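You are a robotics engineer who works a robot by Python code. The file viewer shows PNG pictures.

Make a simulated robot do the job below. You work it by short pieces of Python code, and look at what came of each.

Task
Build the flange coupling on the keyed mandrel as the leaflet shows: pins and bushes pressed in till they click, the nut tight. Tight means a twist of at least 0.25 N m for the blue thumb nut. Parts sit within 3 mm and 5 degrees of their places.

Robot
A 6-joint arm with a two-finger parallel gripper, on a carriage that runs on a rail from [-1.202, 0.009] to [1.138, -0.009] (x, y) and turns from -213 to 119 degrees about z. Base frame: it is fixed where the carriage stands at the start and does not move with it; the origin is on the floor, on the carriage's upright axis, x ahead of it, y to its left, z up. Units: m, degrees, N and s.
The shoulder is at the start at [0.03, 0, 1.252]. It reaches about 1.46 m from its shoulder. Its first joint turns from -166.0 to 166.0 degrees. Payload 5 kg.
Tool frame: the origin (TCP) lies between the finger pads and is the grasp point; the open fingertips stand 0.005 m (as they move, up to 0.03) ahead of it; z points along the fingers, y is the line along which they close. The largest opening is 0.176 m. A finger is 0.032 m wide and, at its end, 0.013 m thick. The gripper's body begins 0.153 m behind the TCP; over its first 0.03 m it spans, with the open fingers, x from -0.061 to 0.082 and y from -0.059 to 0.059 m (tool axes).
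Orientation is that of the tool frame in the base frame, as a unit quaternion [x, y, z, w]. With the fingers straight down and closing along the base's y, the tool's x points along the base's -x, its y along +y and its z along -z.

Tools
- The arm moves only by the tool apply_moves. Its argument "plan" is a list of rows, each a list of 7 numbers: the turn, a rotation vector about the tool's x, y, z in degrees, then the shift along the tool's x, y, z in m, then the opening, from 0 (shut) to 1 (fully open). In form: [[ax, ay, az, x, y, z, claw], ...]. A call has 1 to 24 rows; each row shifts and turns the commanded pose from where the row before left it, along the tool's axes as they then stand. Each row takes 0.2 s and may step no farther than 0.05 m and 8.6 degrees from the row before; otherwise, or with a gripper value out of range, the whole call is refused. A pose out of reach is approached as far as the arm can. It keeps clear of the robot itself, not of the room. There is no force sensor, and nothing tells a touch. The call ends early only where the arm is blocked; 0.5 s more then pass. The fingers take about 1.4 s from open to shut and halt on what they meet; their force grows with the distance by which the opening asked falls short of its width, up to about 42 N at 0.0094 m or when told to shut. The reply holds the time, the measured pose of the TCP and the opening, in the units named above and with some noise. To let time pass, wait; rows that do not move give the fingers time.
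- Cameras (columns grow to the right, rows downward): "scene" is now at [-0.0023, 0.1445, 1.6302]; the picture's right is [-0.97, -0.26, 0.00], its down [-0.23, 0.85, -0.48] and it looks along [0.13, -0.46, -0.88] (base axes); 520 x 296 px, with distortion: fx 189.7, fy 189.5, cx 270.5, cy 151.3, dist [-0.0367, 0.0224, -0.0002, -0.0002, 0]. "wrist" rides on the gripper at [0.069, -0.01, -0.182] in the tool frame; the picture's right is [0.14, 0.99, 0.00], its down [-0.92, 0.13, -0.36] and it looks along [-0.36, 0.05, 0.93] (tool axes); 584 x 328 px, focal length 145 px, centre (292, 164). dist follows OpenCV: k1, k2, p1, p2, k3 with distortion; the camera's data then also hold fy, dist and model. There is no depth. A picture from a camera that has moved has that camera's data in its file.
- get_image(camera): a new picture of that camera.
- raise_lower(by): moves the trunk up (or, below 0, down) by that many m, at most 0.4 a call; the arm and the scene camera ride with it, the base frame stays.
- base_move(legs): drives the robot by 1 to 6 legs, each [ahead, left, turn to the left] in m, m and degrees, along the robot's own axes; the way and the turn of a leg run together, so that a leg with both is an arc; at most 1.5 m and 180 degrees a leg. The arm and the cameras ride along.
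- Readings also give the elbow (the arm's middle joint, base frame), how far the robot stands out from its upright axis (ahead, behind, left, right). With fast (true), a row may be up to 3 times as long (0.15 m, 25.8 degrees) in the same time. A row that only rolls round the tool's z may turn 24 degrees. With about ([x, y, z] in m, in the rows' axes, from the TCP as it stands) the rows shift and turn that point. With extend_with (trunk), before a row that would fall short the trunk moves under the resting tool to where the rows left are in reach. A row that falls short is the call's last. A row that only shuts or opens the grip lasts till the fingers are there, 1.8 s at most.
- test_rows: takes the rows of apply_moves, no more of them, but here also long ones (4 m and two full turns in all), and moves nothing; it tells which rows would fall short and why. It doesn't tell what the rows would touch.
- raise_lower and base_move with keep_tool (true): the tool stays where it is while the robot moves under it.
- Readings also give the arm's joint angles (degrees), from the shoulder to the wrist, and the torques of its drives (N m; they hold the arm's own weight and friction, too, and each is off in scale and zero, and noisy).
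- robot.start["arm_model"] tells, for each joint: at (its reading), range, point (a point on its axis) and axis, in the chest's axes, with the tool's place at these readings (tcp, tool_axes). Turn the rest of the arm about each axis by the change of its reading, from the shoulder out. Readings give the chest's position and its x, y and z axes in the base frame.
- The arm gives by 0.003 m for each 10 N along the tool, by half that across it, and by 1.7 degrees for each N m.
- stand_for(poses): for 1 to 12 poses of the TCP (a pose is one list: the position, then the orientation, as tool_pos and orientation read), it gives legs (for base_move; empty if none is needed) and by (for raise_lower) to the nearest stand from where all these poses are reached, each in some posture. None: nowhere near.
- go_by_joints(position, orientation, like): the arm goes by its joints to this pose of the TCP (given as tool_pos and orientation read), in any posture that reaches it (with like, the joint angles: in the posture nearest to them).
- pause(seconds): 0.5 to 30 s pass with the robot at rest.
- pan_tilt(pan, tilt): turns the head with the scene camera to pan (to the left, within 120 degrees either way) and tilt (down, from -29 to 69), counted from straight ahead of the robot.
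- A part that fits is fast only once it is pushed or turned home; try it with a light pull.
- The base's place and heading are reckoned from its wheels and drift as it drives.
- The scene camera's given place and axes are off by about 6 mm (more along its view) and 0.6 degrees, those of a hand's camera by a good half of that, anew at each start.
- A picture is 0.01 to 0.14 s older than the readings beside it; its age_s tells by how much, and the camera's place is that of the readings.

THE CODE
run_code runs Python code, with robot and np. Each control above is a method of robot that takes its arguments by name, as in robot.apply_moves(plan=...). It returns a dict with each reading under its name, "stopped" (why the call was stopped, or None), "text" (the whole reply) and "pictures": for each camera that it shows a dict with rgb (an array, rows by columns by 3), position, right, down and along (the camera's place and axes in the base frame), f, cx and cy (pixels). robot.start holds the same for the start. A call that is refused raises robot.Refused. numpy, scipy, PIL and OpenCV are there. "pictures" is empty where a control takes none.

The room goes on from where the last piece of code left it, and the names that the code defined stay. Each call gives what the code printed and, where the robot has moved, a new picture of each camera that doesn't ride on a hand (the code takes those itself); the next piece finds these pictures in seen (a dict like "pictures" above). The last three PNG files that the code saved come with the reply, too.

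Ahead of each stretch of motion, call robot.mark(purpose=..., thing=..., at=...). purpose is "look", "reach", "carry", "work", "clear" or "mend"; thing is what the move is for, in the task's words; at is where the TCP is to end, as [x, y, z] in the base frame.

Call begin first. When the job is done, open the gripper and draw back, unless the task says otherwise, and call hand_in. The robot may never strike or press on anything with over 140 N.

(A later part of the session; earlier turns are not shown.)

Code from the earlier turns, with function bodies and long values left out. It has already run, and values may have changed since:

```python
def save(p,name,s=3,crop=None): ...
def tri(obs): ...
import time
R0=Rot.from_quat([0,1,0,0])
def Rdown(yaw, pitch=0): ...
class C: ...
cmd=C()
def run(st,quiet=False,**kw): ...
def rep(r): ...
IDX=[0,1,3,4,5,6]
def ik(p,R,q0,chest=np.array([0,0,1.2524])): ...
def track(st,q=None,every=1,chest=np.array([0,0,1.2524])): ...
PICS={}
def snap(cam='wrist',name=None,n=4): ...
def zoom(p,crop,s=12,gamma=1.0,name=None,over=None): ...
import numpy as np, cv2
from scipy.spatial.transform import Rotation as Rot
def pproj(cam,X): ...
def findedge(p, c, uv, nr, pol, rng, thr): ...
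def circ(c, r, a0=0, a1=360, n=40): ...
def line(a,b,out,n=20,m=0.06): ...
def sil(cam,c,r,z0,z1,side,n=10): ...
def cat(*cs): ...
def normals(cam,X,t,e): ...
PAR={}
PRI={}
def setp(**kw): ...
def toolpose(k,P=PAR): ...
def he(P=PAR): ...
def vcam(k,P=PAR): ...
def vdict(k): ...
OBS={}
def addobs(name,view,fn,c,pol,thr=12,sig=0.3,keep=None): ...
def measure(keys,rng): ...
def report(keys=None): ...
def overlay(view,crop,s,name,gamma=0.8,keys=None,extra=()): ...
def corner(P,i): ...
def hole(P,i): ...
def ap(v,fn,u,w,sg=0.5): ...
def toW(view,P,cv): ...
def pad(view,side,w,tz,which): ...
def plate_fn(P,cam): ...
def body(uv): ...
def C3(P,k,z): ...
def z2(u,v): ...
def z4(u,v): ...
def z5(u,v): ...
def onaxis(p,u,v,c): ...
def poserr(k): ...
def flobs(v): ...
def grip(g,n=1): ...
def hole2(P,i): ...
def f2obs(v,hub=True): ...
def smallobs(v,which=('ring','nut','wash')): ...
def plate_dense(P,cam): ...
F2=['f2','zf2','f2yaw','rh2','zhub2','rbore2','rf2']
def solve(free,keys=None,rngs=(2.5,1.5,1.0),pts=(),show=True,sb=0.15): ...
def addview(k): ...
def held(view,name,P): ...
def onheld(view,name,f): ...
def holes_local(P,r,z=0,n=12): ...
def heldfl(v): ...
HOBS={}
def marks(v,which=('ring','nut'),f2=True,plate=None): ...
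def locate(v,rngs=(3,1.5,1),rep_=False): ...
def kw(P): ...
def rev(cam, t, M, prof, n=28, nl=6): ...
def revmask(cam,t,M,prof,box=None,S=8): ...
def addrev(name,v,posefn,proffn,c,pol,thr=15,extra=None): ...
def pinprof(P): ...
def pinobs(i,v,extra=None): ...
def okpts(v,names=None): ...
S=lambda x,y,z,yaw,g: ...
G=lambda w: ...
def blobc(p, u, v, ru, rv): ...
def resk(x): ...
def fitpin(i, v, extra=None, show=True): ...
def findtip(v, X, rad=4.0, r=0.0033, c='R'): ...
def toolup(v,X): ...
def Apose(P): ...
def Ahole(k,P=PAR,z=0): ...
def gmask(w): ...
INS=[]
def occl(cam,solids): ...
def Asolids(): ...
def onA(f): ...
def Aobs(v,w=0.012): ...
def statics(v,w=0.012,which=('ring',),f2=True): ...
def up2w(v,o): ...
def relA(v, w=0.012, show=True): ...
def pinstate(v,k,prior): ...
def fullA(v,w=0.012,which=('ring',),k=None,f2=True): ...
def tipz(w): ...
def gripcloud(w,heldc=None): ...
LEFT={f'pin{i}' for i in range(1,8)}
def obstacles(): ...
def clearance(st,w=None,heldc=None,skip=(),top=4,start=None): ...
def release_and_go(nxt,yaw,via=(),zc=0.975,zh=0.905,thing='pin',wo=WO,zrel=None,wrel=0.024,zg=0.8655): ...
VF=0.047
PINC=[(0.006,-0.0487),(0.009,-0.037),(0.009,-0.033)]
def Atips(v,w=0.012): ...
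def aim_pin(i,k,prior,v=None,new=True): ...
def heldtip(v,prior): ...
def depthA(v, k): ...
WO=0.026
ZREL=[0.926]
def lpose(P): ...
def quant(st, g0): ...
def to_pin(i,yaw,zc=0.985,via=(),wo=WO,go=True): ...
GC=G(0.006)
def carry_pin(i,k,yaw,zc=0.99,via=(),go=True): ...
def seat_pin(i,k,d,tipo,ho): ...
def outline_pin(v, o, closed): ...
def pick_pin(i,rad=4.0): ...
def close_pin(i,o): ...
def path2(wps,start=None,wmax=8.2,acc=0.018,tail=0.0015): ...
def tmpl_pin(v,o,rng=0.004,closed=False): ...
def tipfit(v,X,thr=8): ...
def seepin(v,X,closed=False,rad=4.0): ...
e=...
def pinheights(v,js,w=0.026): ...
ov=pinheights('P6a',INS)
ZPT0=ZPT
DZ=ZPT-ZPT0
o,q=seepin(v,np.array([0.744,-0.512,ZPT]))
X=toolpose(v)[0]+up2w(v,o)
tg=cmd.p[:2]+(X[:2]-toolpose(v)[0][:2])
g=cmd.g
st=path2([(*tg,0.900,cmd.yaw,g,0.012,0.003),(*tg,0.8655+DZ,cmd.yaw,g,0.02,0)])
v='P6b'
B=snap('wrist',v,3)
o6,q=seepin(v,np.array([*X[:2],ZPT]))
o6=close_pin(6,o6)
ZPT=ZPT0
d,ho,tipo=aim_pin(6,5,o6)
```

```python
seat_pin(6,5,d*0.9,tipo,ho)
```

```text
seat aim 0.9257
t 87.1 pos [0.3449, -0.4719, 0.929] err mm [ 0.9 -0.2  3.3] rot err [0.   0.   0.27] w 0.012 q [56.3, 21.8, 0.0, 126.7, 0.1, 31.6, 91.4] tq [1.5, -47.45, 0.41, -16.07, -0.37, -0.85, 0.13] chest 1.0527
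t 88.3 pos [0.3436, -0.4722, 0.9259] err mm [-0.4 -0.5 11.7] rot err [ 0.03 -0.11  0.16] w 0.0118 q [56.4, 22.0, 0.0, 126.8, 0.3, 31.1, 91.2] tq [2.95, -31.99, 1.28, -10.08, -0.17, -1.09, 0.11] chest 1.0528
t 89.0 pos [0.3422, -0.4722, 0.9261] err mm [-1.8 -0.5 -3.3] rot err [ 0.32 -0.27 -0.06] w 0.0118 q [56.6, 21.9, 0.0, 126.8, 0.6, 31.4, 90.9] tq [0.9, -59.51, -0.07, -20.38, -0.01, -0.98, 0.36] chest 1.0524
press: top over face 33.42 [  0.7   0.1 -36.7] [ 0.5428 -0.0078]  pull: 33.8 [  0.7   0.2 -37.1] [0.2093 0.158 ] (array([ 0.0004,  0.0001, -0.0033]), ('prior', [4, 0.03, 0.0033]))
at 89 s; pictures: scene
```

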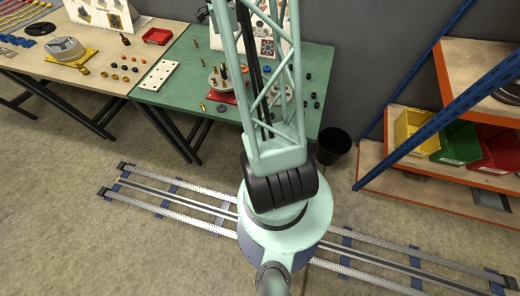

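```python
print(sorted({k[1] for k in OBS}))
for k in [k for k in OBS if k[1] in('W9','W12','P8e','W0')]: OBS.pop(k)
sv_=INS[:]
def allstatics(v,ins,w=0.012,which=('ring','nut','wash'),f2=True,rim=True):
    INS[:]=ins; statics(v,w,which,f2); gm=gmask(w); sol=[([*PAR['m'],0],[(0.071,0.877),(0.071,0.89)])]+Asolids()
    addobs('plate',v,plate_dense,'R',-1,10,keep=lambda uv,X,cam:gm(uv)&~occl(cam,sol)(uv,1.5))
    if rim: ks=Aobs(v,w); OBS.pop(ks[1])
    INS[:]=sv_
HV=dict(P8e=[],P5c=[2],P4c=[2,1],P3c=[2,1],P7c=[2,1,7],P6c=[2,1,7,6])
for v,ins in HV.items(): allstatics(v,ins); PRI[v+'t']=(np.zeros(3),0.0007)
setp(padx=0,padg=0); PRI['padx']=(np.zeros(1),0.002); PRI['padg']=(np.zeros(1),0.0005); PRI['hw']=(np.array([0.016]),0.0003)
def pad(view,side,w,tz,which):
    def fn(P,cam):
        y=side*(w/2+P['padg'][0]); z=P[tz][0]; h=P['hw'][0]; x=P['padx'][0]
        cv=dict(tip=line([x-h,y,z],[x+h,y,z],[0,0,1],8,0.15),low=line([x-h,y,z-0.003],[x-h,y,z-0.035],[-1,0,0],10),up=line([x+h,y,z-0.006],[x+h,y,z-0.035],[1,0,0],10))[which]
        return toW(view,P,cv)
    return fn
for k in [k for k in OBS if k[0].startswith('pad')]: OBS.pop(k)
for side in (-1,1):
    for wh in ('tip','low','up'):
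        for v in ('W3','W4'): addobs(f'pad{side}{wh}',v,pad(v,side,0.1758,'tipz',wh),'B',1)
PRI['tipz']=(np.array([0.005]),0.002); PAR['Atilt']*=0
VW=['W2','W4','W5','W6','W8','W10','W11']+list(HV); CAL=['het','her','f']+[k+s for k in VW for s in 'tr']
G2=['m','pyaw','ph','zp','fl','zf','fyaw','rb','nut','hw','tipz','padx','padg','rf','rh','rbore','rcol','zcol','ring','rring','rringi','rnut','wash','rwash','A','zA']
OLD={k:v.copy() for k,v in PAR.items()}
t0=time.time(); s=solve(CAL+G2+F2,None,(1.5,1),show=['het','her','f']+[k+'t' for k in VW]+G2+F2); print(time.time()-t0)
```

```text
['W0', 'W10', 'W11', 'W12', 'W2', 'W3', 'W4', 'W5', 'W6', 'W8', 'W9']
het [-0.00283, -0.00042, 0.00584] +- [0.0003, 0.00021, 0.00068]
her [0.03678, -0.00911, 0.00275] +- [0.03636, 0.03776, 0.05752]
f [145.08002] +- [0.0874]
W2t [-0.00051, 4e-05, -0.00052] +- [0.00052, 0.00049, 0.00044]
W4t [0.00113, 0.00022, -0.00022] +- [0.00029, 0.00029, 0.00027]
W5t [7e-05, -8e-05, 0.00045] +- [0.00037, 0.00033, 0.00033]
W6t [-0.0, 0.00045, 0.0003] +- [0.00037, 0.00033, 0.00034]
W8t [-0.00025, -0.00092, -0.00025] +- [0.00032, 0.00036, 0.00035]
W10t [0.0, -0.00017, -0.00034] +- [0.0003, 0.00034, 0.00033]
W11t [1e-05, -0.00045, 0.00056] +- [0.00027, 0.00031, 0.00031]
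P8et [0.00023, 0.00085, 0.00015] +- [0.0003, 0.00035, 0.00031]
P5ct [0.00011, -0.00023, 0.00071] +- [0.00027, 0.00028, 0.00029]
P4ct [-0.00047, -0.00017, -0.00066] +- [0.00026, 0.00025, 0.0003]
P3ct [0.00027, -0.00011, -0.00029] +- [0.00023, 0.0003, 0.00029]
P7ct [-0.00044, 4e-05, 0.00016] +- [0.0003, 0.00033, 0.00033]
P6ct [-0.00017, 0.00052, -0.00037] +- [0.00039, 0.00031, 0.00033]
m [0.3645, -0.42275] +- [0.00025, 0.00023]
pyaw [-0.19986] +- [0.06735]
ph [0.07376] +- [0.00013]
zp [0.82716] +- [0.00053]
fl [0.62289, -0.42498] +- [0.00046, 0.0003]
zf [0.85692] +- [0.0005]
fyaw [2.43996] +- [0.08343]
rb [0.05209] +- [9e-05]
nut [0.23141, -0.59837, 0.83557] +- [0.00035, 0.00038, 0.0006]
hw [0.01603] +- [0.00011]
tipz [0.00495] +- [0.00104]
padx [0.00194] +- [0.00041]
padg [0.0002] +- [0.00042]
rf [0.07026] +- [0.00015]
rh [0.00604] +- [0.00012]
rbore [0.01226] +- [0.00015]
rcol [0.0297] +- [0.0002]
zcol [0.84667] +- [0.00067]
ring [0.34585, -0.57385, 0.82574] +- [0.00027, 0.00031, 0.00056]
rring [0.02679] +- [0.0001]
rringi [0.01267] +- [9e-05]
rnut [0.01863] +- [0.00011]
wash [0.34893, -0.31437, 0.82322] +- [0.00029, 0.00034, 0.00064]
rwash [0.02087] +- [0.00011]
A [0.36488, -0.42318] +- [0.00024, 0.00022]
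zA [0.88976] +- [0.00068]
f2 [0.14677, -0.45701] +- [0.00041, 0.00035]
zf2 [0.82924] +- [0.00057]
f2yaw [4.44028] +- [0.06986]
rh2 [0.01032] +- [7e-05]
zhub2 [0.85764] +- [0.00057]
rbore2 [0.01232] +- [0.0001]
rf2 [0.0701] +- [0.00014]
70.88668274879456
at 89 s; pictures: none, as the robot has not moved
```

```python
A0=PAR['A'].copy(); ZA=0.8899
for v in ('P8d','P8c','P5b'): print(v,np.round(toolup(v,findtip(v,toolpose(v)[0]*[1,1,0]+[0,0,ZPT])[0])*1000,2))
for i,vs in {2:['W5','W6','P8e','P7c'],1:['W4','W8','W10']}.items():
    Xs=[]
    for v in vs:
        X,*q=findtip(v,[*PAR[f'pin{i}'],ZPT]); print(i,v,X,q)
        if q[0]>=16: Xs.append(X[:2])
    if Xs: PAR[f'pin{i}']=np.median(Xs,0)
print(PAR['pin1'],PAR['pin2'])
```

```text
P8d [-2.22 -0.09 -3.73]
P8c [-2.2  -0.07 -3.82]
P5b [-2.31 -0.39 -3.66]
2 W5 [ 0.5452 -0.5504  0.8628] [20, 0.08, 0.0033]
2 W6 [ 0.5451 -0.5502  0.8628] [20, 0.14, 0.0033]
2 P8e [ 0.5454 -0.5502  0.8628] [20, 0.15, 0.0032]
2 P7c [ 0.5451 -0.5508  0.8628] [18, 0.24, 0.0031]
1 W4 [ 0.6511 -0.6836  0.8628] [20, 0.05, 0.0029]
1 W8 [ 0.6512 -0.6828  0.8628] [20, 0.1, 0.0027]
1 W10 [ 0.6514 -0.6842  0.8628] [20, 0.16, 0.0029]
[ 0.6512 -0.6836] [ 0.5451 -0.5503]
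at 89 s; pictures: none, as the robot has not moved
```

```python
OC=np.array([-0.002,-0.0001,0])
def yw(yaw,o): return Rot.from_euler('z',yaw,degrees=True).apply(o)
def fixg(st,g):
    for s in st: s[5]=g
    return st
def to_pin(i,yaw,zc=0.985,via=(),wo=WO,go=True):
    x,y=cmd.p[:2]; p=PAR[f'pin{i}']-yw(yaw,OC)[:2]; zrel=ZREL[0]; g=G(0.020)
    st0=[S(x,y,zrel,cmd.yaw,0),S(x,y,zrel,cmd.yaw,g)]
    mids=[(*q[:3],q[3],G(wo),VF,0.04) for q in via]
    st=quant(path2([(x,y,zc,cmd.yaw,g,0.025,0.018),*mids,(*p,0.94,yaw,G(wo),VF,0.03),(*p,0.905,yaw,G(wo),0.03,0)],start=st0[-1]),g)
    c=clearance(st,w=None,top=5,start=st0[-1])
    assert c>0.001
    robot.mark(purpose='clear',thing='pin',at=[float(x),float(y),zc]); run(st0,quiet=True)
    robot.mark(purpose='reach',thing='pin',at=[float(p[0]),float(p[1]),0.8655]); run(st)
def pick_pin(i,rad=4.0):
    v=f'P{i}a'; snap('wrist',v,3); addview(v); o,q=seepin(v,np.array([*PAR[f'pin{i}'],ZPT]),rad=rad); X=toolpose(v)[0]+up2w(v,o); print('hover',np.round(o*1000,1),q,np.round((X[:2]-PAR[f'pin{i}'])*1000,1))
    assert np.linalg.norm(X[:2]-PAR[f'pin{i}'])<0.004
    tg=cmd.p[:2]+0.8*(X[:2]-toolpose(v)[0][:2]-up2w(v,OC)[:2]); g=cmd.g
    run(fixg(path2([(*tg,0.892,cmd.yaw,g,0.02,0.006),(*tg,0.8655,cmd.yaw,g,0.02,0)]),g))
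    v=f'P{i}b'; B=snap('wrist',v,3); addview(v); o,q=seepin(v,np.array([*X[:2],ZPT])); print('down',np.round(o*1000,1),q)
    zoom(B,(252,110,332,200),8,0.8,'a.png',B['okp']); assert np.hypot(*(o-OC)[:2])<0.004; return o
def close_pin(i,o):
    v=f'P{i}b'; tg=cmd.p[:2].copy(); st=[]; pr=o.copy(); e=(o-OC)*[1,1,0]
    if abs(e[1])>0.0008 or abs(e[0])>0.002: tg=tg+up2w(v,e)[:2]*0.9; st.append(S(*tg,cmd.p[2],cmd.yaw,cmd.g)); pr-=e*0.8
    st+=[S(*tg,cmd.p[2],cmd.yaw,G(0.017)),S(*tg,cmd.p[2],cmd.yaw,GC)]
    run(st); v=f'P{i}g'; B=snap('wrist',v,3); addview(v); X=toolpose(v)[0]+up2w(v,pr); X[2]=ZPT; o,q=seepin(v,X,True,3.0); print('held',np.round(o*1000,1),q)
    if q[0]=='outline': o[0]=(o[0]+pr[0])/2
    o[1]=-0.0001
    zoom(B,(252,110,332,200),8,0.8,'c.png',B['okp']); assert 0.0105<cmd.last['gripper_width']<0.0135
    return o
def carry_pin(i,k,yaw,o,zc=0.99,via=(),go=True):
    h=Ahole(k)-yw(yaw,o*[1,1,0]); x,y=cmd.p[:2]; g=cmd.g
    mids=[(*q[:3],q[3],g,VF,0.04) for q in via]
    st=fixg(path2([(x,y,0.925,cmd.yaw,g,0.025,0.03),*mids,(*h[:2],zc,yaw,g,0.04,0.018),(*h[:2],0.945,yaw,g,0.025,0)]),g)
    c=clearance(st,w=0.012,heldc=PINC,skip=(f'pin{i}',),top=5); clearance([S(*h[:2],0.9265,yaw,0)],w=0.020,skip=(f'pin{i}','flange'),start=st[-1])
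    assert c>0.004
    LEFT.discard(f'pin{i}')
    robot.mark(purpose='carry',thing='pin',at=[float(h[0]),float(h[1]),0.927]); run(st); assert 0.0105<cmd.last['gripper_width']<0.0135
_gc=gripcloud
def gripcloud(w,heldc=None): return _gc(w,heldc)+[-0.002,0,0]
def heldtip(v,prior):
    t,R=toolpose(v); X=t+(R*R0.inv()).apply(prior); pr=np.array([prior[0],-0.0001,prior[2]])
    try:
        Y,*q=findtip(v,X,3.0); o=toolup(v,Y)
        if q[0]>=18 and q[1]<0.25 and np.linalg.norm(o-pr)<0.002: return o,q
    except Exception as e: q=str(e); OBS.pop(('_tip',v),None)
    PICS[v]['okp']=[]; return pr,('prior',q)
def Acollars(v,w=0.012):
    gm=gmask(w); ks=[]
    for j in INS:
        oth=[s for q,s in zip([None]+INS,Asolids()) if q!=j]
        addrev(f'Ac{j}',v,lambda P,j=j:(Ahole(j,P),np.eye(3)),lambda P:[(0.009,0),(0.009,0.005),(0.006,0.005),(0.006,0.029)],'B',1,25,lambda uv,X,cam,oth=oth:gm(uv)&~occl(cam,oth)(uv)&(X[:,2]<0.8975)); OBS[(f'Ac{j}',v)]['sb']=0.3; OBS[(f'Ac{j}',v)]['sig']=0.45; ks.append((f'Ac{j}',v))
    return ks
def aim_pin(i,k,prior,v=None,new=True):
    v=v or f'P{i}c'
    if new: snap('wrist',v,4); addview(v)
    PRI[v+'t']=(np.zeros(3),0.001); PAR['Atilt']*=0; PAR['zA'][:]=ZA; PAR['A'][:]=A0
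    ks=Aobs(v)+Acollars(v); solve([v+'t',v+'r','Ayaw'],ks,(2.5,1.2,1),show=False); report(ks[:2])
    tipo,q=heldtip(v,prior); ho=toolup(v,Ahole(k)); print('Ayaw',PAR['Ayaw'],'hole',np.round(ho*1000,2),'tip',np.round(tipo*1000,2),q,'view corr',np.round(PAR[v+'t']*1000,1))
    ex=[]
    for j in INS:
        if gmask(0.012)(pproj(vcam(v),Ahole(j,z=0.0342))[None])[0]:
            okp=PICS[v]['okp']; X,*q2=findtip(v,Ahole(j,z=0.0342),2.5); print('  pin in',j,'tip off mm',np.round((X-Ahole(j,z=0.0342))[:2]*1000,2),q2); ex+=PICS[v]['okp']; PICS[v]['okp']=okp
    zoom(PICS[v],(205,45,375,200),7,0.8,'b.png',okpts(v)+PICS[v]['okp']+ex)
    for q_ in ks: HOBS[q_]=OBS.pop(q_)
    return up2w(v,ho-tipo)[:2],ho,tipo
to_pin(2,-170,zc=0.985,via=[(0.44,-0.515,0.985,-158)]); o2=pick_pin(2); o2=close_pin(2,o2)
carry_pin(2,4,-193,o2,zc=0.994,via=[(0.44,-0.51,0.994,-185)]); d,ho,tipo=aim_pin(2,4,o2); print(d)
```

```text
10 rows; clearance mm [('inc5', np.float64(2.8), 0), ('in5', np.float64(3.9), 0), ('flange', np.float64(7.7), 0), ('inc6', np.float64(7.9), 0), ('in6', np.float64(10.4), 0)]
t 92.3 pos [0.5425, -0.5505, 0.9066] err mm [-0.7  0.3  1.6] rot err [-0.11 -0.01  0.1 ] w 0.0257 q [47.0, 34.6, 0.0, 103.8, -0.1, 41.5, 123.0] tq [0.42, -73.69, -0.14, -20.53, 0.52, -0.97, 0.11] chest 1.0527
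hover [ -3.3   0.1 -44. ] ('tip', 20, 0.13, array([ -4. ,   0.1, -44. ])) [-0.2 -0.4]
t 93.6 pos [0.5444, -0.55, 0.8681] err mm [0.2 0.8 2.6] rot err [-0.11 -0.01  0.1 ] w 0.0257 q [46.9, 37.1, 0.0, 105.0, -0.1, 37.9, 123.0] tq [1.19, -75.43, 0.4, -19.29, 0.4, -0.83, 0.28] chest 1.0527
down [-1.   0.3 -5. ] ('tip', 17, 0.16, array([-1.5,  0.7, -5. ]))
t 94.6 pos [0.5444, -0.55, 0.868] err mm [0.2 0.8 2.5] rot err [-0.11 -0.01  0.1 ] w 0.012 q [46.9, 37.1, 0.0, 105.0, -0.1, 37.8, 123.0] tq [1.37, -74.89, 0.59, -20.29, 0.34, -0.89, 0.13] chest 1.0527
held [-1.1 -0.3 -4.9] ('tip', 20, 0.19, array([-1.4,  0.1, -4.9]))
12 rows; clearance mm [('flange', np.float64(6.3), 11), ('in5', np.float64(10.9), 10), ('stud', np.float64(12.4), 8), ('shaft', np.float64(15.0), 10), ('inc5', np.float64(21.9), 11)]
1 rows; clearance mm [('inc5', np.float64(8.0), 0), ('in5', np.float64(10.4), 0), ('shaft', np.float64(11.4), 0), ('stud', np.float64(18.4), 0)]
t 97.4 pos [0.3151, -0.4446, 0.9441] err mm [-0.3 -2.1 -0.9] rot err [ 0.11 -0.01 -0.1 ] w 0.012 q [57.2, 18.2, 0.0, 130.5, 0.0, 31.4, 135.8] tq [1.04, -49.83, 0.97, -18.33, 0.49, -0.73, 0.17] chest 1.0527
('Arim', 'P2c') 83 / 120 mean -0.06 rms 0.24
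('Aholes', 'P2c') 14 / 112 mean 0.16 rms 0.26
Ayaw [22.0278] hole [ -0.27  -1.84 -54.69] tip [-1.14 -0.1  -4.89] ('prior', [16, 0.23, 0.003]) view corr [0.5 0.5 0.4]
  pin in 2 tip off mm [-0.09  0.25] [20, 0.12, 0.0033]
  pin in 1 tip off mm [-0.03 -0.1 ] [20, 0.2, 0.0032]
  pin in 7 tip off mm [-0.3 -0.2] [20, 0.1, 0.0035]
  pin in 6 tip off mm [-0.16 -1.21] [20, 0.12, 0.0035]
  pin in 5 tip off mm [-0.18  0.44] [20, 0.11, 0.0034]
[-0.0005  0.002 ]
at 97 s; pictures: scene, a.png, c.png, b.png
```

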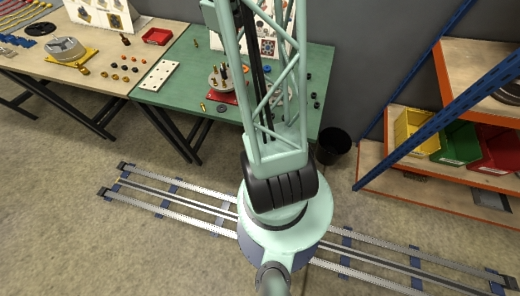

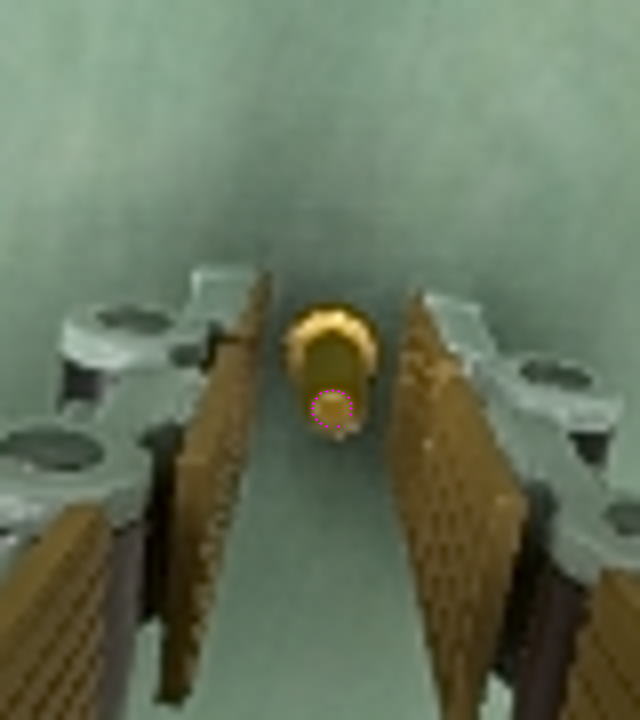

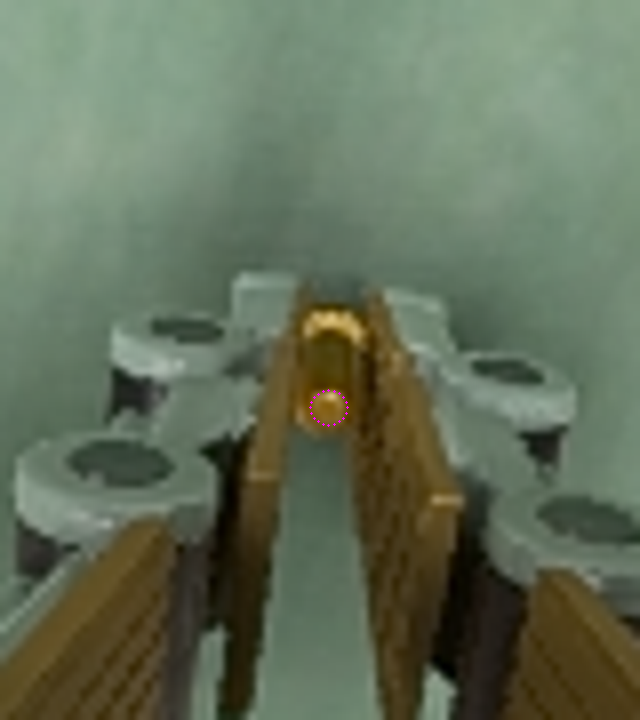

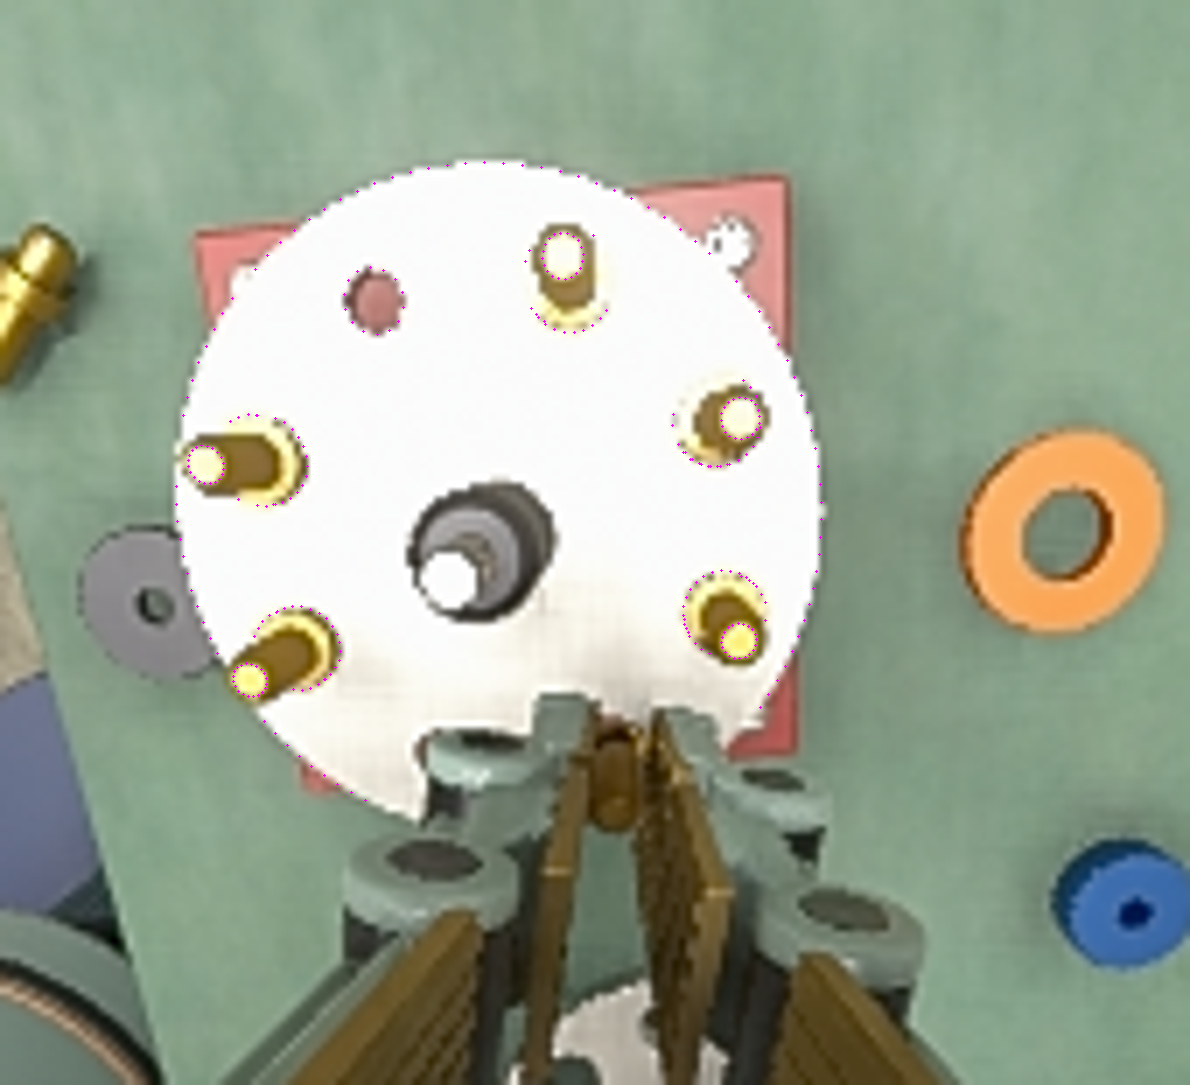

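```python
def depthA(v,k):
    PRI[v+'t']=(np.zeros(3),0.0015); sv={q:PAR[q].copy() for q in ('A','zA','Ayaw','Atilt')}; PRI['Atilt']=(np.zeros(2),0.8)
    ks=Aobs(v)+Acollars(v); solve([v+'t',v+'r','Ayaw','Atilt'],ks,(2.5,1.2,1),show=False); ho=toolup(v,Ahole(k)); tl=PAR['Atilt'].copy(); ya=PAR['Ayaw'].copy(); PAR.update(sv); PAR['Ayaw']=ya; PRI['Atilt']=(np.zeros(2),0.3)
    for q in ks: HOBS[q]=OBS.pop(q)
    return ho,tl
seat_pin(2,4,d*0.75,tipo,ho)
```

```text
seat aim 0.9286
t 98.6 pos [0.3145, -0.4426, 0.9326] err mm [-0.6 -1.6  4. ] rot err [-0.01 -0.11 -0.21] w 0.012 q [57.4, 19.0, 0.0, 131.4, 0.3, 29.5, 135.5] tq [2.8, -43.86, -0.21, -15.97, -0.16, -0.84, 0.11] chest 1.0528
t 99.9 pos [0.3145, -0.4419, 0.9272] err mm [-0.6 -0.9 10.1] rot err [-0.14 -0.21 -0.21] w 0.012 q [57.3, 19.5, 0.0, 131.7, 0.4, 28.6, 135.5] tq [1.67, -33.64, 0.47, -12.63, 0.24, -1.54, 0.05] chest 1.0529
t 100.7 pos [0.3156, -0.4411, 0.9275] err mm [ 0.5 -0.1 -3.2] rot err [-0.14 -0.21 -0.21] w 0.012 q [57.2, 19.3, 0.0, 131.7, 0.4, 28.8, 135.6] tq [2.57, -53.91, 0.26, -18.54, 0.14, -0.32, -0.03] chest 1.0525
press: top over face 31.93 [ -1.1  -0.1 -36.8] [-0.1402 -0.2806]  pull: 32.31 [ -1.1   0.  -37.2] [-0.0468  0.6867] (array([-0.0011, -0.0001, -0.0049]), ('prior', [11, 0.21, 0.0041]))
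at 101 s; pictures: scene
```

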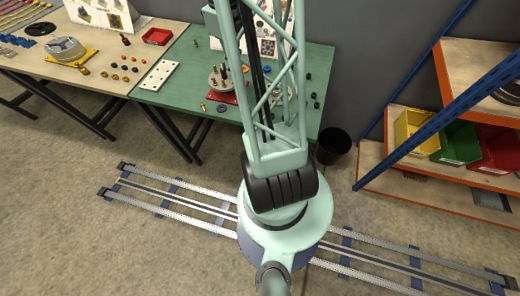

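```python
to_pin(1,-178,zc=0.988,via=[(0.38,-0.515,0.988,-190)]); o1=pick_pin(1); o1=close_pin(1,o1)
carry_pin(1,3,-178,o1,zc=0.996,via=[(0.50,-0.60,0.985,-178),(0.325,-0.485,0.998,-178)]); d,ho,tipo=aim_pin(1,3,o1); print(d)
```

```text
15 rows; clearance mm [('in4', np.float64(3.1), 0), ('inc4', np.float64(3.8), 0), ('flange', np.float64(8.8), 0), ('inc5', np.float64(8.8), 0), ('in5', np.float64(10.9), 0)]
t 104.8 pos [0.6489, -0.6866, 0.9064] err mm [-0.3 -2.8  1.4] rot err [-0.12  0.34 -0.17] w 0.0265 q [47.9, 47.2, 0.0, 76.3, -0.3, 56.5, 130.4] tq [0.92, -90.23, -0.13, -23.71, 0.39, -0.71, 0.24] chest 1.0527
hover [ -3.6  -0.8 -43.2] ('tip', 20, 0.17, array([ -4.1,  -0.4, -43.2])) [ 0.4 -2.3]
t 105.7 pos [0.6506, -0.6837, 0.8659] err mm [ 0.4 -0.4  0.4] rot err [-0.12  0.34 -0.17] w 0.0265 q [47.7, 49.0, 0.0, 77.8, -0.3, 53.2, 130.5] tq [1.19, -93.53, 0.56, -23.54, 0.36, -0.65, 0.25] chest 1.0527
down [-2.   1.1 -2.9] ('tip', 17, 0.13, array([-2. ,  1.5, -2.9]))
t 106.8 pos [0.65, -0.6858, 0.8668] err mm [-0.2 -1.4  1.3] rot err [-0.12  0.34 -0.17] w 0.0119 q [47.8, 49.1, 0.0, 77.6, -0.3, 53.3, 130.5] tq [1.09, -92.22, -0.29, -23.13, 0.48, -0.98, 0.16] chest 1.0527
held [-1.8 -0.2 -3.3] ('tip', 20, 0.14, array([-1.6,  0.1, -3.3]))
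16 rows; clearance mm [('flange', np.float64(6.3), 15), ('in2', np.float64(9.4), 15), ('in4', np.float64(14.1), 15), ('shaft', np.float64(18.4), 14), ('stud', np.float64(21.2), 11)]
1 rows; clearance mm [('inc2', np.float64(5.2), 0), ('in4', np.float64(6.9), 0), ('in2', np.float64(7.4), 0), ('inc4', np.float64(8.0), 0)]
t 110.4 pos [0.3146, -0.4028, 0.9443] err mm [-0.7 -0.3 -0.7] rot err [ 0.11  0.12 -0.05] w 0.0119 q [54.7, 16.0, 0.0, 134.5, 0.0, 29.7, 123.4] tq [0.42, -45.77, 0.83, -18.0, 0.52, -0.87, 0.28] chest 1.0527
('Arim', 'P1c') 83 / 120 mean 0.03 rms 0.22
('Aholes', 'P1c') 14 / 112 mean 0.13 rms 0.25
Ayaw [21.4886] hole [ -2.7   -0.09 -54.82] tip [-1.75 -0.09 -3.34] [20, 0.12, 0.0032] view corr [0.7 0.3 0. ]
  pin in 2 tip off mm [0.4  0.16] [20, 0.07, 0.0033]
  pin in 1 tip off mm [0.13 0.11] [20, 0.11, 0.0034]
  pin in 7 tip off mm [-0.28 -0.32] [20, 0.13, 0.0033]
  pin in 6 tip off mm [-0.04 -1.47] [20, 0.11, 0.0033]
  pin in 5 tip off mm [-0.22  0.36] [20, 0.11, 0.0032]
[0.0008 0.0001]
at 110 s; pictures: scene, a.png, c.png, b.png
```

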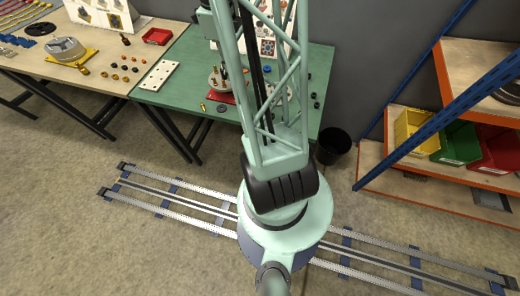

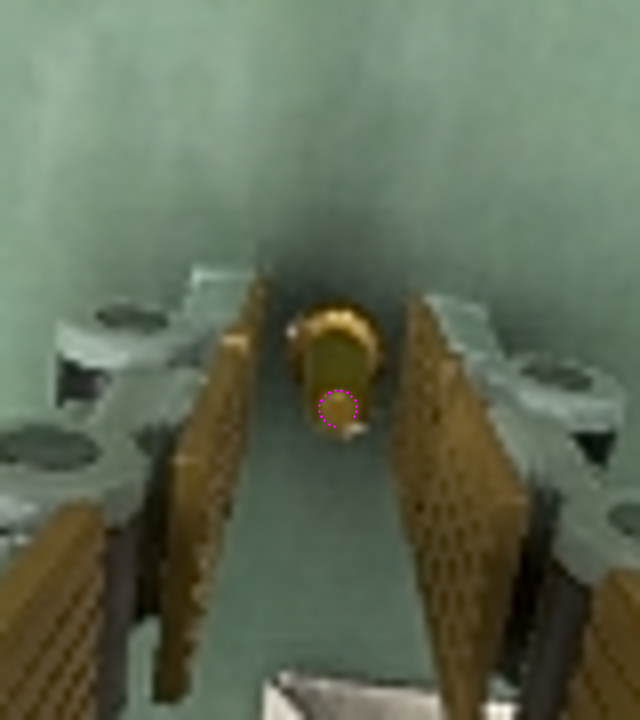

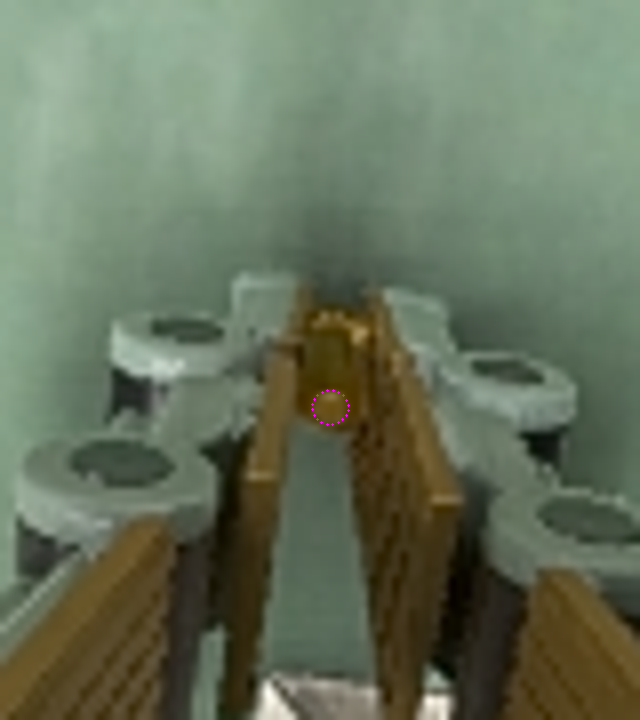

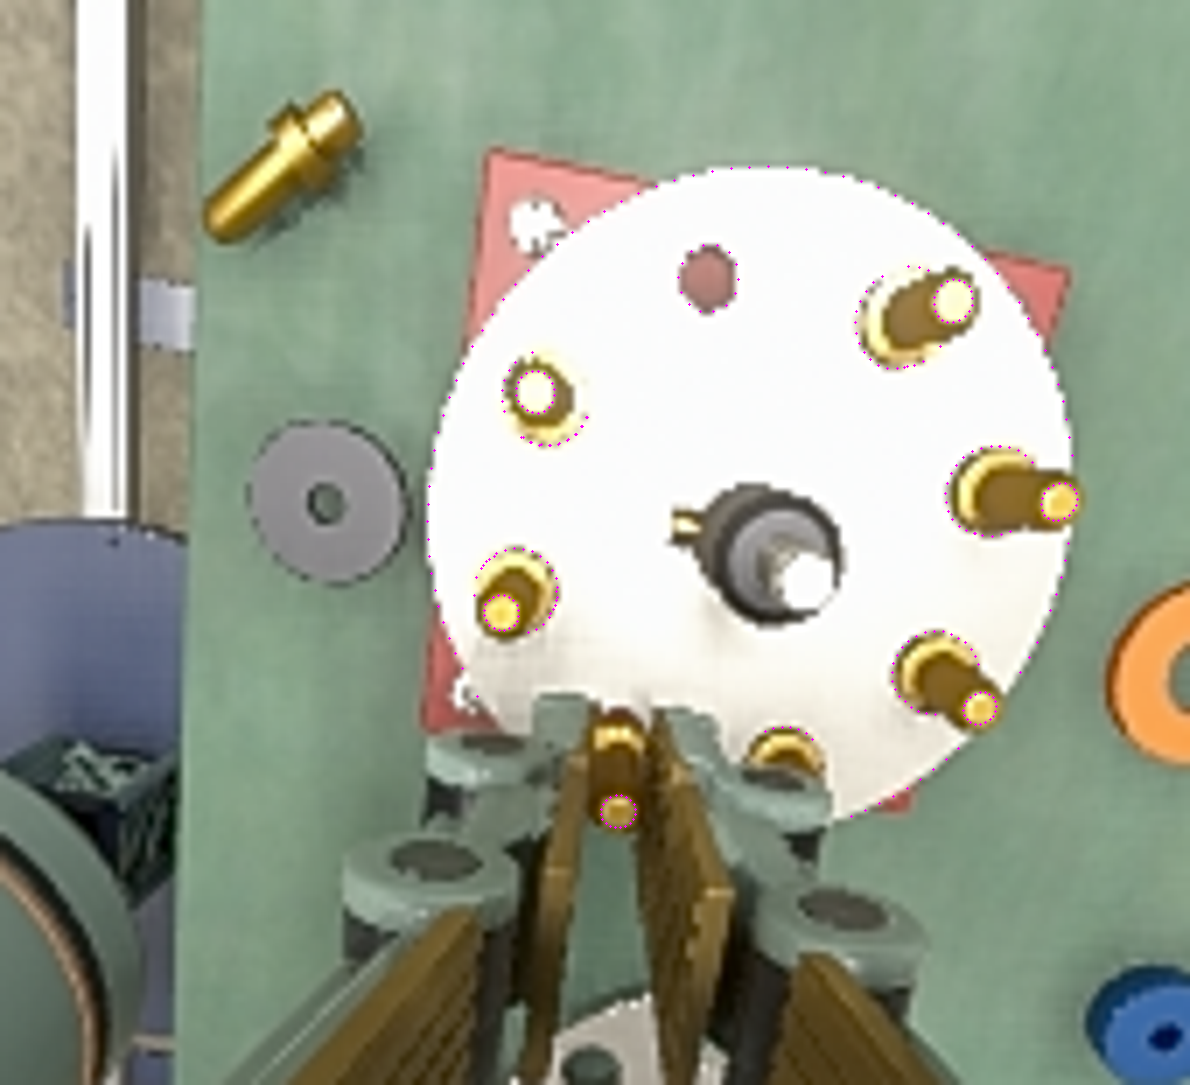

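```python
seat_pin(1,3,d*0.8,tipo,ho)
ks=[]; PAR['pn']=np.array([0.0058,0.011,0.009,0.016,0.006,0.0455,0.005,0.0036])
for v in ('P4c','P3c','P1c'):
    addrev('lying',v,lpose,pinprof,'B',1,20); OBS[('lying',v)]['sb']=0.4; ks.append(('lying',v))
solve(['lp','lyaw','lz','ltilt'],ks); report(ks)
zoom(PICS['P1c'],(225,50,265,88),24,0.8,'a.png',okpts('P1c','lying'))
for k in ks: HOBS[k]=OBS.pop(k)
```

```text
seat aim 0.927
t 111.7 pos [0.3153, -0.4025, 0.93] err mm [-0.7 -0.   3. ] rot err [ 0.11  0.12 -0.05] w 0.0119 q [54.7, 17.4, 0.0, 135.0, 0.0, 27.7, 123.4] tq [-0.55, -40.54, 0.64, -16.02, 0.4, -1.65, 0.26] chest 1.0527
t 112.9 pos [0.3158, -0.4035, 0.9257] err mm [-0.2 -1.  10.2] rot err [ 0.12 -0.11  0.06] w 0.0119 q [54.8, 17.7, 0.0, 135.2, 0.5, 27.1, 122.8] tq [2.96, -25.54, 0.15, -12.96, -0.37, -3.46, 0.33] chest 1.0542
t 113.8 pos [0.3153, -0.4042, 0.928] err mm [-0.7 -1.7 -1.2] rot err [ 0.    0.   -0.05] w 0.0119 q [54.7, 17.5, 0.0, 135.3, -0.1, 27.1, 123.4] tq [1.84, -48.84, 0.19, -19.52, 0.27, -0.61, 0.33] chest 1.0524
press: top over face 33.4 [ -1.6  -0.1 -36.7] [ 0.5429 -0.311 ]  pull: 33.28 [ -1.6   0.  -36.6] [0.6877 0.1796] (array([-0.0018, -0.    , -0.0033]), [20, 0.13, 0.0032])
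lp [0.44151, -0.31428] +- [0.00015, 0.00017]
lyaw [132.25526] +- [0.36093]
lz [0.8288] +- [0.00046]
ltilt [7.4987] +- [0.69804]
('lying', 'P4c') 80 / 248 mean -0.24 rms 0.38
('lying', 'P3c') 79 / 248 mean -0.19 rms 0.35
('lying', 'P1c') 72 / 248 mean -0.22 rms 0.40
at 114 s; pictures: scene, a.png
```

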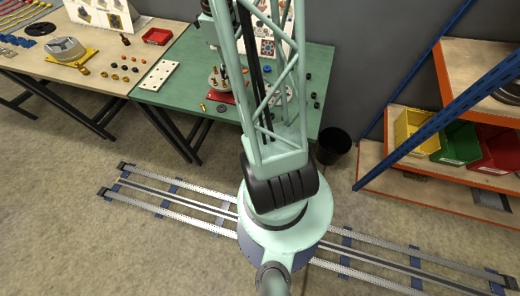

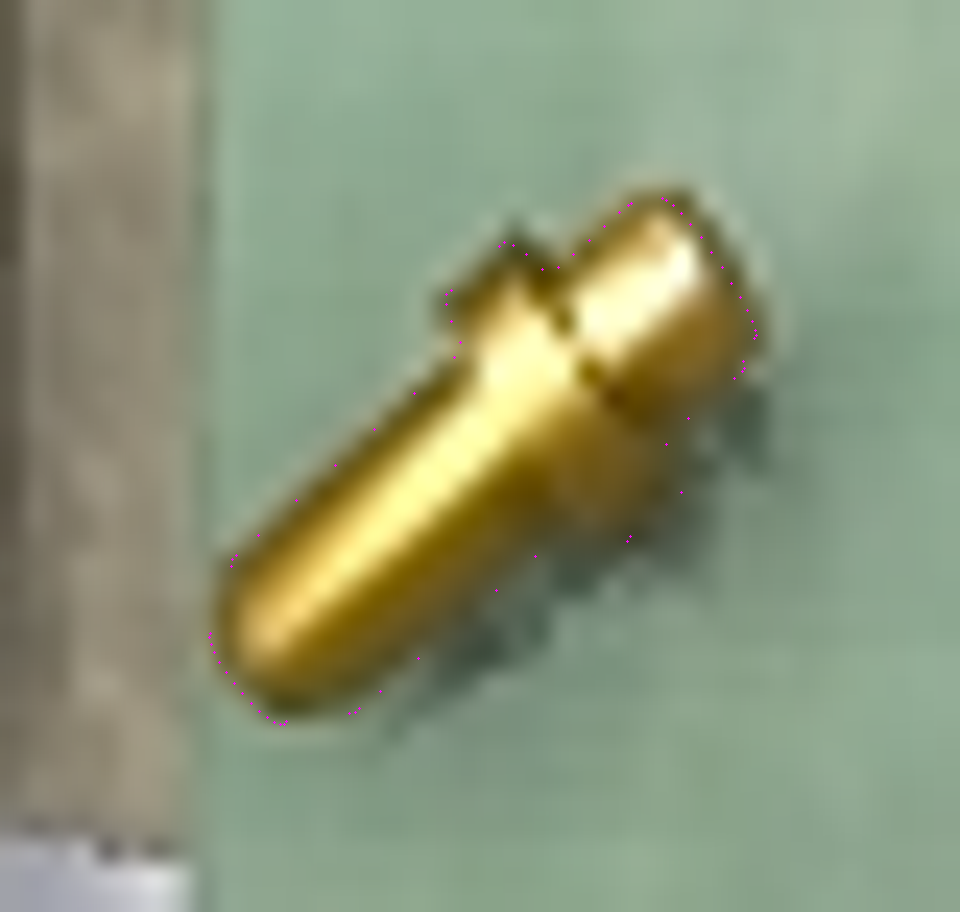

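```python
def tiltgrasp(theta=45,s0=0.0365,hc=0.0007,w=0.02):
    t,M=lpose(PAR); ax=M[:,2]; yaw=PAR['lyaw'][0]-180; R=Rdown(yaw,theta); X=R.as_matrix()
    Pax=t+s0*ax; upv=np.cross(np.cross(ax,[0,0,1]),ax); upv/=np.linalg.norm(upv)
    d=(Pax[2]-(0.8178+hc))/upv[2]; Cc=Pax-d*upv
    tcp=Cc-X@np.array([0.002+0.016,0,0.030]); return tcp,yaw,R,d
tcpg,yawg,Rg,dd=tiltgrasp(); print(tcpg,yawg,dd,Rg.as_matrix().round(2))
t,M=lpose(PAR); LOC_t=Rg.inv().apply(t-tcpg); LOC_a=Rg.inv().apply(M[:,2]); print(LOC_t,LOC_a)
phi=np.degrees(np.arccos(-LOC_a[2])); Rp=Rdown(21.5,-phi); print(phi,Rp.apply(LOC_a))
tcpp=Ahole(0,z=0.005)-Rp.apply(LOC_t); print(tcpp)
for bx in (-0.35,):
    ch=np.array([bx,0,1.0527]); hov=tcpg-0.04*Rg.apply([0,0,1])+[0,0,0.02]
    a=np.array([0.36,-0.33,1.0,-150,0,0]); b=np.array([*hov,yawg,45,0])
    q=track([a+(b-a)*f for f in np.linspace(0,1,9)]+[np.array([*tcpg,yawg,45,0])],[25,20,0,110,0,50,120],1,ch)
    a=np.array([*(tcpg+[0,0,0.06]),yawg,45,0]); b=np.array([*(tcpp+[0.01,0.004,0.06]),21.5,-phi,0])
    print(); q=track([np.array([*(a+(b-a)*f)[:3],a[3]+(b[3]-a[3])*max(0,f-0.35)/0.65,a[4]+(b[4]-a[4])*f,0])+np.array([0.04,0,0.04,0,0,0])*np.sin(np.pi*f) for f in np.linspace(0,1,13)]+[np.array([*tcpp,21.5,-phi,0])],q,1,ch)
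```

```text
[ 0.412  -0.2818  0.8524] -47.744736990378755 0.0055856628227753 [[-0.48  0.74  0.48]
 [ 0.52  0.67 -0.52]
 [-0.71  0.   -0.71]]
[-0.0144 -0.      0.0478] [ 0.7933 -0.     -0.6088]
52.49870203943212 [ 0. -0.  1.]
[ 0.44   -0.3922  0.9354]
0 [   0.36   -0.33    1.   -150.      0.      0.  ] [ 26.  30.  99.  -0.  51. 124.] 0.0
1 [   0.364   -0.321    0.988 -137.218    5.625    0.   ] [ 23.  31.  98.  -6.  53. 118.] 0.0
2 [   0.368   -0.313    0.975 -124.436   11.25     0.   ] [ 20.  32.  99. -14.  53. 113.] 0.0
3 [   0.372   -0.304    0.963 -111.654   16.875    0.   ] [ 16.  33. 101. -22.  50. 110.] 0.0
4 [  0.376  -0.295   0.95  -98.872  22.5     0.   ] [ 13.  32. 105. -33.  45. 109.] 0.0
5 [  0.381  -0.287   0.938 -86.09   28.125   0.   ] [ 11.  32. 111. -46.  39. 113.] 0.0
6 [  0.385  -0.278   0.926 -73.309  33.75    0.   ] [  9.  32. 117. -66.  33. 122.] 0.0
7 [  0.389  -0.269   0.913 -60.527  39.375   0.   ] [  8.  32. 124. -95.  30. 140.] 0.0
8 [  0.393  -0.261   0.901 -47.745  45.      0.   ] [   9.   33.  131. -127.   34.  162.] 0.0
9 [  0.412  -0.282   0.852 -47.745  45.      0.   ] [  11.   38.  129. -133.   35.  167.] 0.0

0 [  0.412  -0.282   0.912 -47.745  45.      0.   ] [  11.   32.  128. -125.   31.  158.] 0.0
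1 [  0.425  -0.291   0.93  -47.745  36.875   0.   ] [  13.   30.  122. -100.   20.  130.] 0.0
2 [  0.438  -0.299   0.946 -47.745  28.75    0.   ] [ 16.  30. 114. -54.  18.  82.] 0.0
3 [  0.45   -0.308   0.961 -47.745  20.625   0.   ] [ 18.  31. 106. -23.  27.  49.] 0.0
4 [  0.459  -0.317   0.975 -47.745  12.5     0.   ] [20. 33. 98. -9. 38. 35.] 0.0
5 [  0.466  -0.326   0.986 -40.643   4.376   0.   ] [22. 36. 89. -2. 51. 20.] 0.0
6 [  0.471  -0.335   0.994 -31.765  -3.749   0.   ] [23. 40. 80.  1. 64.  8.] 0.0
7 [  0.473  -0.344   0.999 -22.888 -11.874   0.   ] [23. 45. 71. -0. 77. -0.] 0.0
8 [  0.472  -0.353   1.002 -14.01  -19.999   0.   ] [23. 50. 61. -3. 89. -8.] 0.0
9 [  0.469  -0.362   1.003  -5.133 -28.124   0.   ] [ 22.  54.  53.  -8. 100. -16.] 0.0
10 [  0.464  -0.37    1.002   3.745 -36.249   0.   ] [ 20.  59.  47. -15. 108. -24.] 0.0
11 [  0.457  -0.379   0.999  12.622 -44.374   0.   ] [ 18.  61.  45. -23. 112. -32.] 0.0
12 [  0.45   -0.388   0.995  21.5   -52.499   0.   ] [ 16.  63.  47. -32. 113. -39.] 0.0
13 [  0.44   -0.392   0.935  21.5   -52.499   0.   ] [ 16.  64.  51. -31. 108. -36.] 0.0
at 114 s; pictures: none, as the robot has not moved
```

```python
for bx in (-0.32,-0.36,-0.40):
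  ch=np.array([bx,0,1.0527])
  for th in (42,45):
    tcpg,yawg,Rg,dd=tiltgrasp(th); LOC_t=Rg.inv().apply(t-tcpg); phi=97.5-th
    qa=ik(tcpg,Rg,[11,38,0,129,-130,35,165],ch)[0][IDX].round(0); out=[]
    for ln in (35,50):
        Rp=Rdown(ln,-phi); tp_=Ahole(0,z=0.05)-Rp.apply(LOC_t); out.append(ik(tp_,Rp,[16,60,0,50,-30,105,-36],ch)[0][IDX].round(0))
    print(bx,th,qa,*out)
```

```text
-0.32 42 [  12.   36.  131. -134.   33.  166.] [ 14.  55.  68. -39.  99. -39.] [ 11.  50.  80. -46.  87. -42.]
-0.32 45 [  11.   37.  133. -136.   37.  170.] [ 14.  54.  69. -37.  96. -40.] [ 11.  49.  81. -44.  85. -43.]
-0.36 42 [  11.   38.  126. -128.   30.  161.] [ 13.  59.  59. -39. 103. -42.] [ 10.  53.  73. -46.  90. -45.]
-0.36 45 [  10.   38.  128. -131.   35.  165.] [ 13.  58.  60. -37. 101. -42.] [ 11.  52.  74. -44.  88. -45.]
-0.4 42 [  11.   39.  121. -122.   29.  155.] [ 12.  64.  48. -40. 108. -46.] [ 10.  57.  65. -46.  93. -48.]
-0.4 45 [  10.   40.  123. -126.   33.  160.] [ 13.  62.  49. -38. 106. -46.] [ 10.  55.  65. -44.  91. -48.]
at 114 s; pictures: none, as the robot has not moved
```

```python
x,y=cmd.p[:2]; g=G(0.020); zrel=ZREL[0]
st0=[S(x,y,zrel,cmd.yaw,0),S(x,y,zrel,cmd.yaw,g)]
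st=quant(path2([(x,y,0.99,cmd.yaw,g,0.025,0.018),(0.335,-0.365,1.0,-168,G(0.028),0.03,0)],start=st0[-1]),g)
assert clearance(st,start=st0[-1])>0.001
robot.mark(purpose='clear',thing='pin',at=[0.335,-0.365,1.0]); run(st0+st)
robot.mark(purpose='mend',thing='fallen pin',at=[0.335,-0.365,1.0])
r=robot.base_move(legs=[[-0.38,0,0]],keep_tool=True); print(r['text']); cmd.last=r; rep(r)
B=snap('wrist','B0',4); addview('B0'); save(B,'a.png',3)
```

```text
7 rows; clearance mm [('inc3', np.float64(2.0), 0), ('in3', np.float64(2.9), 0), ('inc2', np.float64(3.5), 0), ('in2', np.float64(5.6), 0)]
t 116.3 pos [0.3359, -0.3652, 0.9982] err mm [ 0.9 -0.2 -1.8] rot err [-0.1  -0.13 -0.29] w 0.0275 q [50.1, 10.3, 0.0, 133.4, -0.2, 36.2, 118.3] tq [0.17, -39.76, 0.01, -19.55, 0.3, -0.75, 0.27] chest 1.0526
clock: 124.3
tool_pos: [0.3328, -0.3608, 0.9987]
orientation: [0.995, 0.104, 0.0, 0.0]
gripper_width: 0.0275
joint angles: [28.3, 31.4, 0.0, 96.2, -0.1, 52.3, 140.1]
joint torques: [0.73, -70.54, -0.55, -22.7, 0.5, -0.97, 0.21]
elbow: [-0.02, -0.1731, 1.5841]
trunk travel left (down, up): [-0.02, 0.33]
robot x, y, heading: [-0.3802, 0.0057, 0.3]
stands out: [1.753, 1.051, 0.265, 0.434]
chest position: [-0.3829, 0.0039, 1.0526]
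chest axes: [[1.0, 0.0061, 0.0001], [-0.0061, 1.0, 0.0], [-0.0001, 0.0, 1.0]]
head pan, tilt: [-74.9, 61.3]
t 124.3 pos [0.3328, -0.3608, 0.9987] err mm [-2.2  4.2 -1.3] rot err [ 0.    0.   -0.07] w 0.0275 q [28.3, 31.4, 0.0, 96.2, -0.1, 52.3, 140.1] tq [0.73, -70.54, -0.55, -22.7, 0.5, -0.97, 0.21] chest 1.0526
at 124 s; pictures: scene, a.png
```

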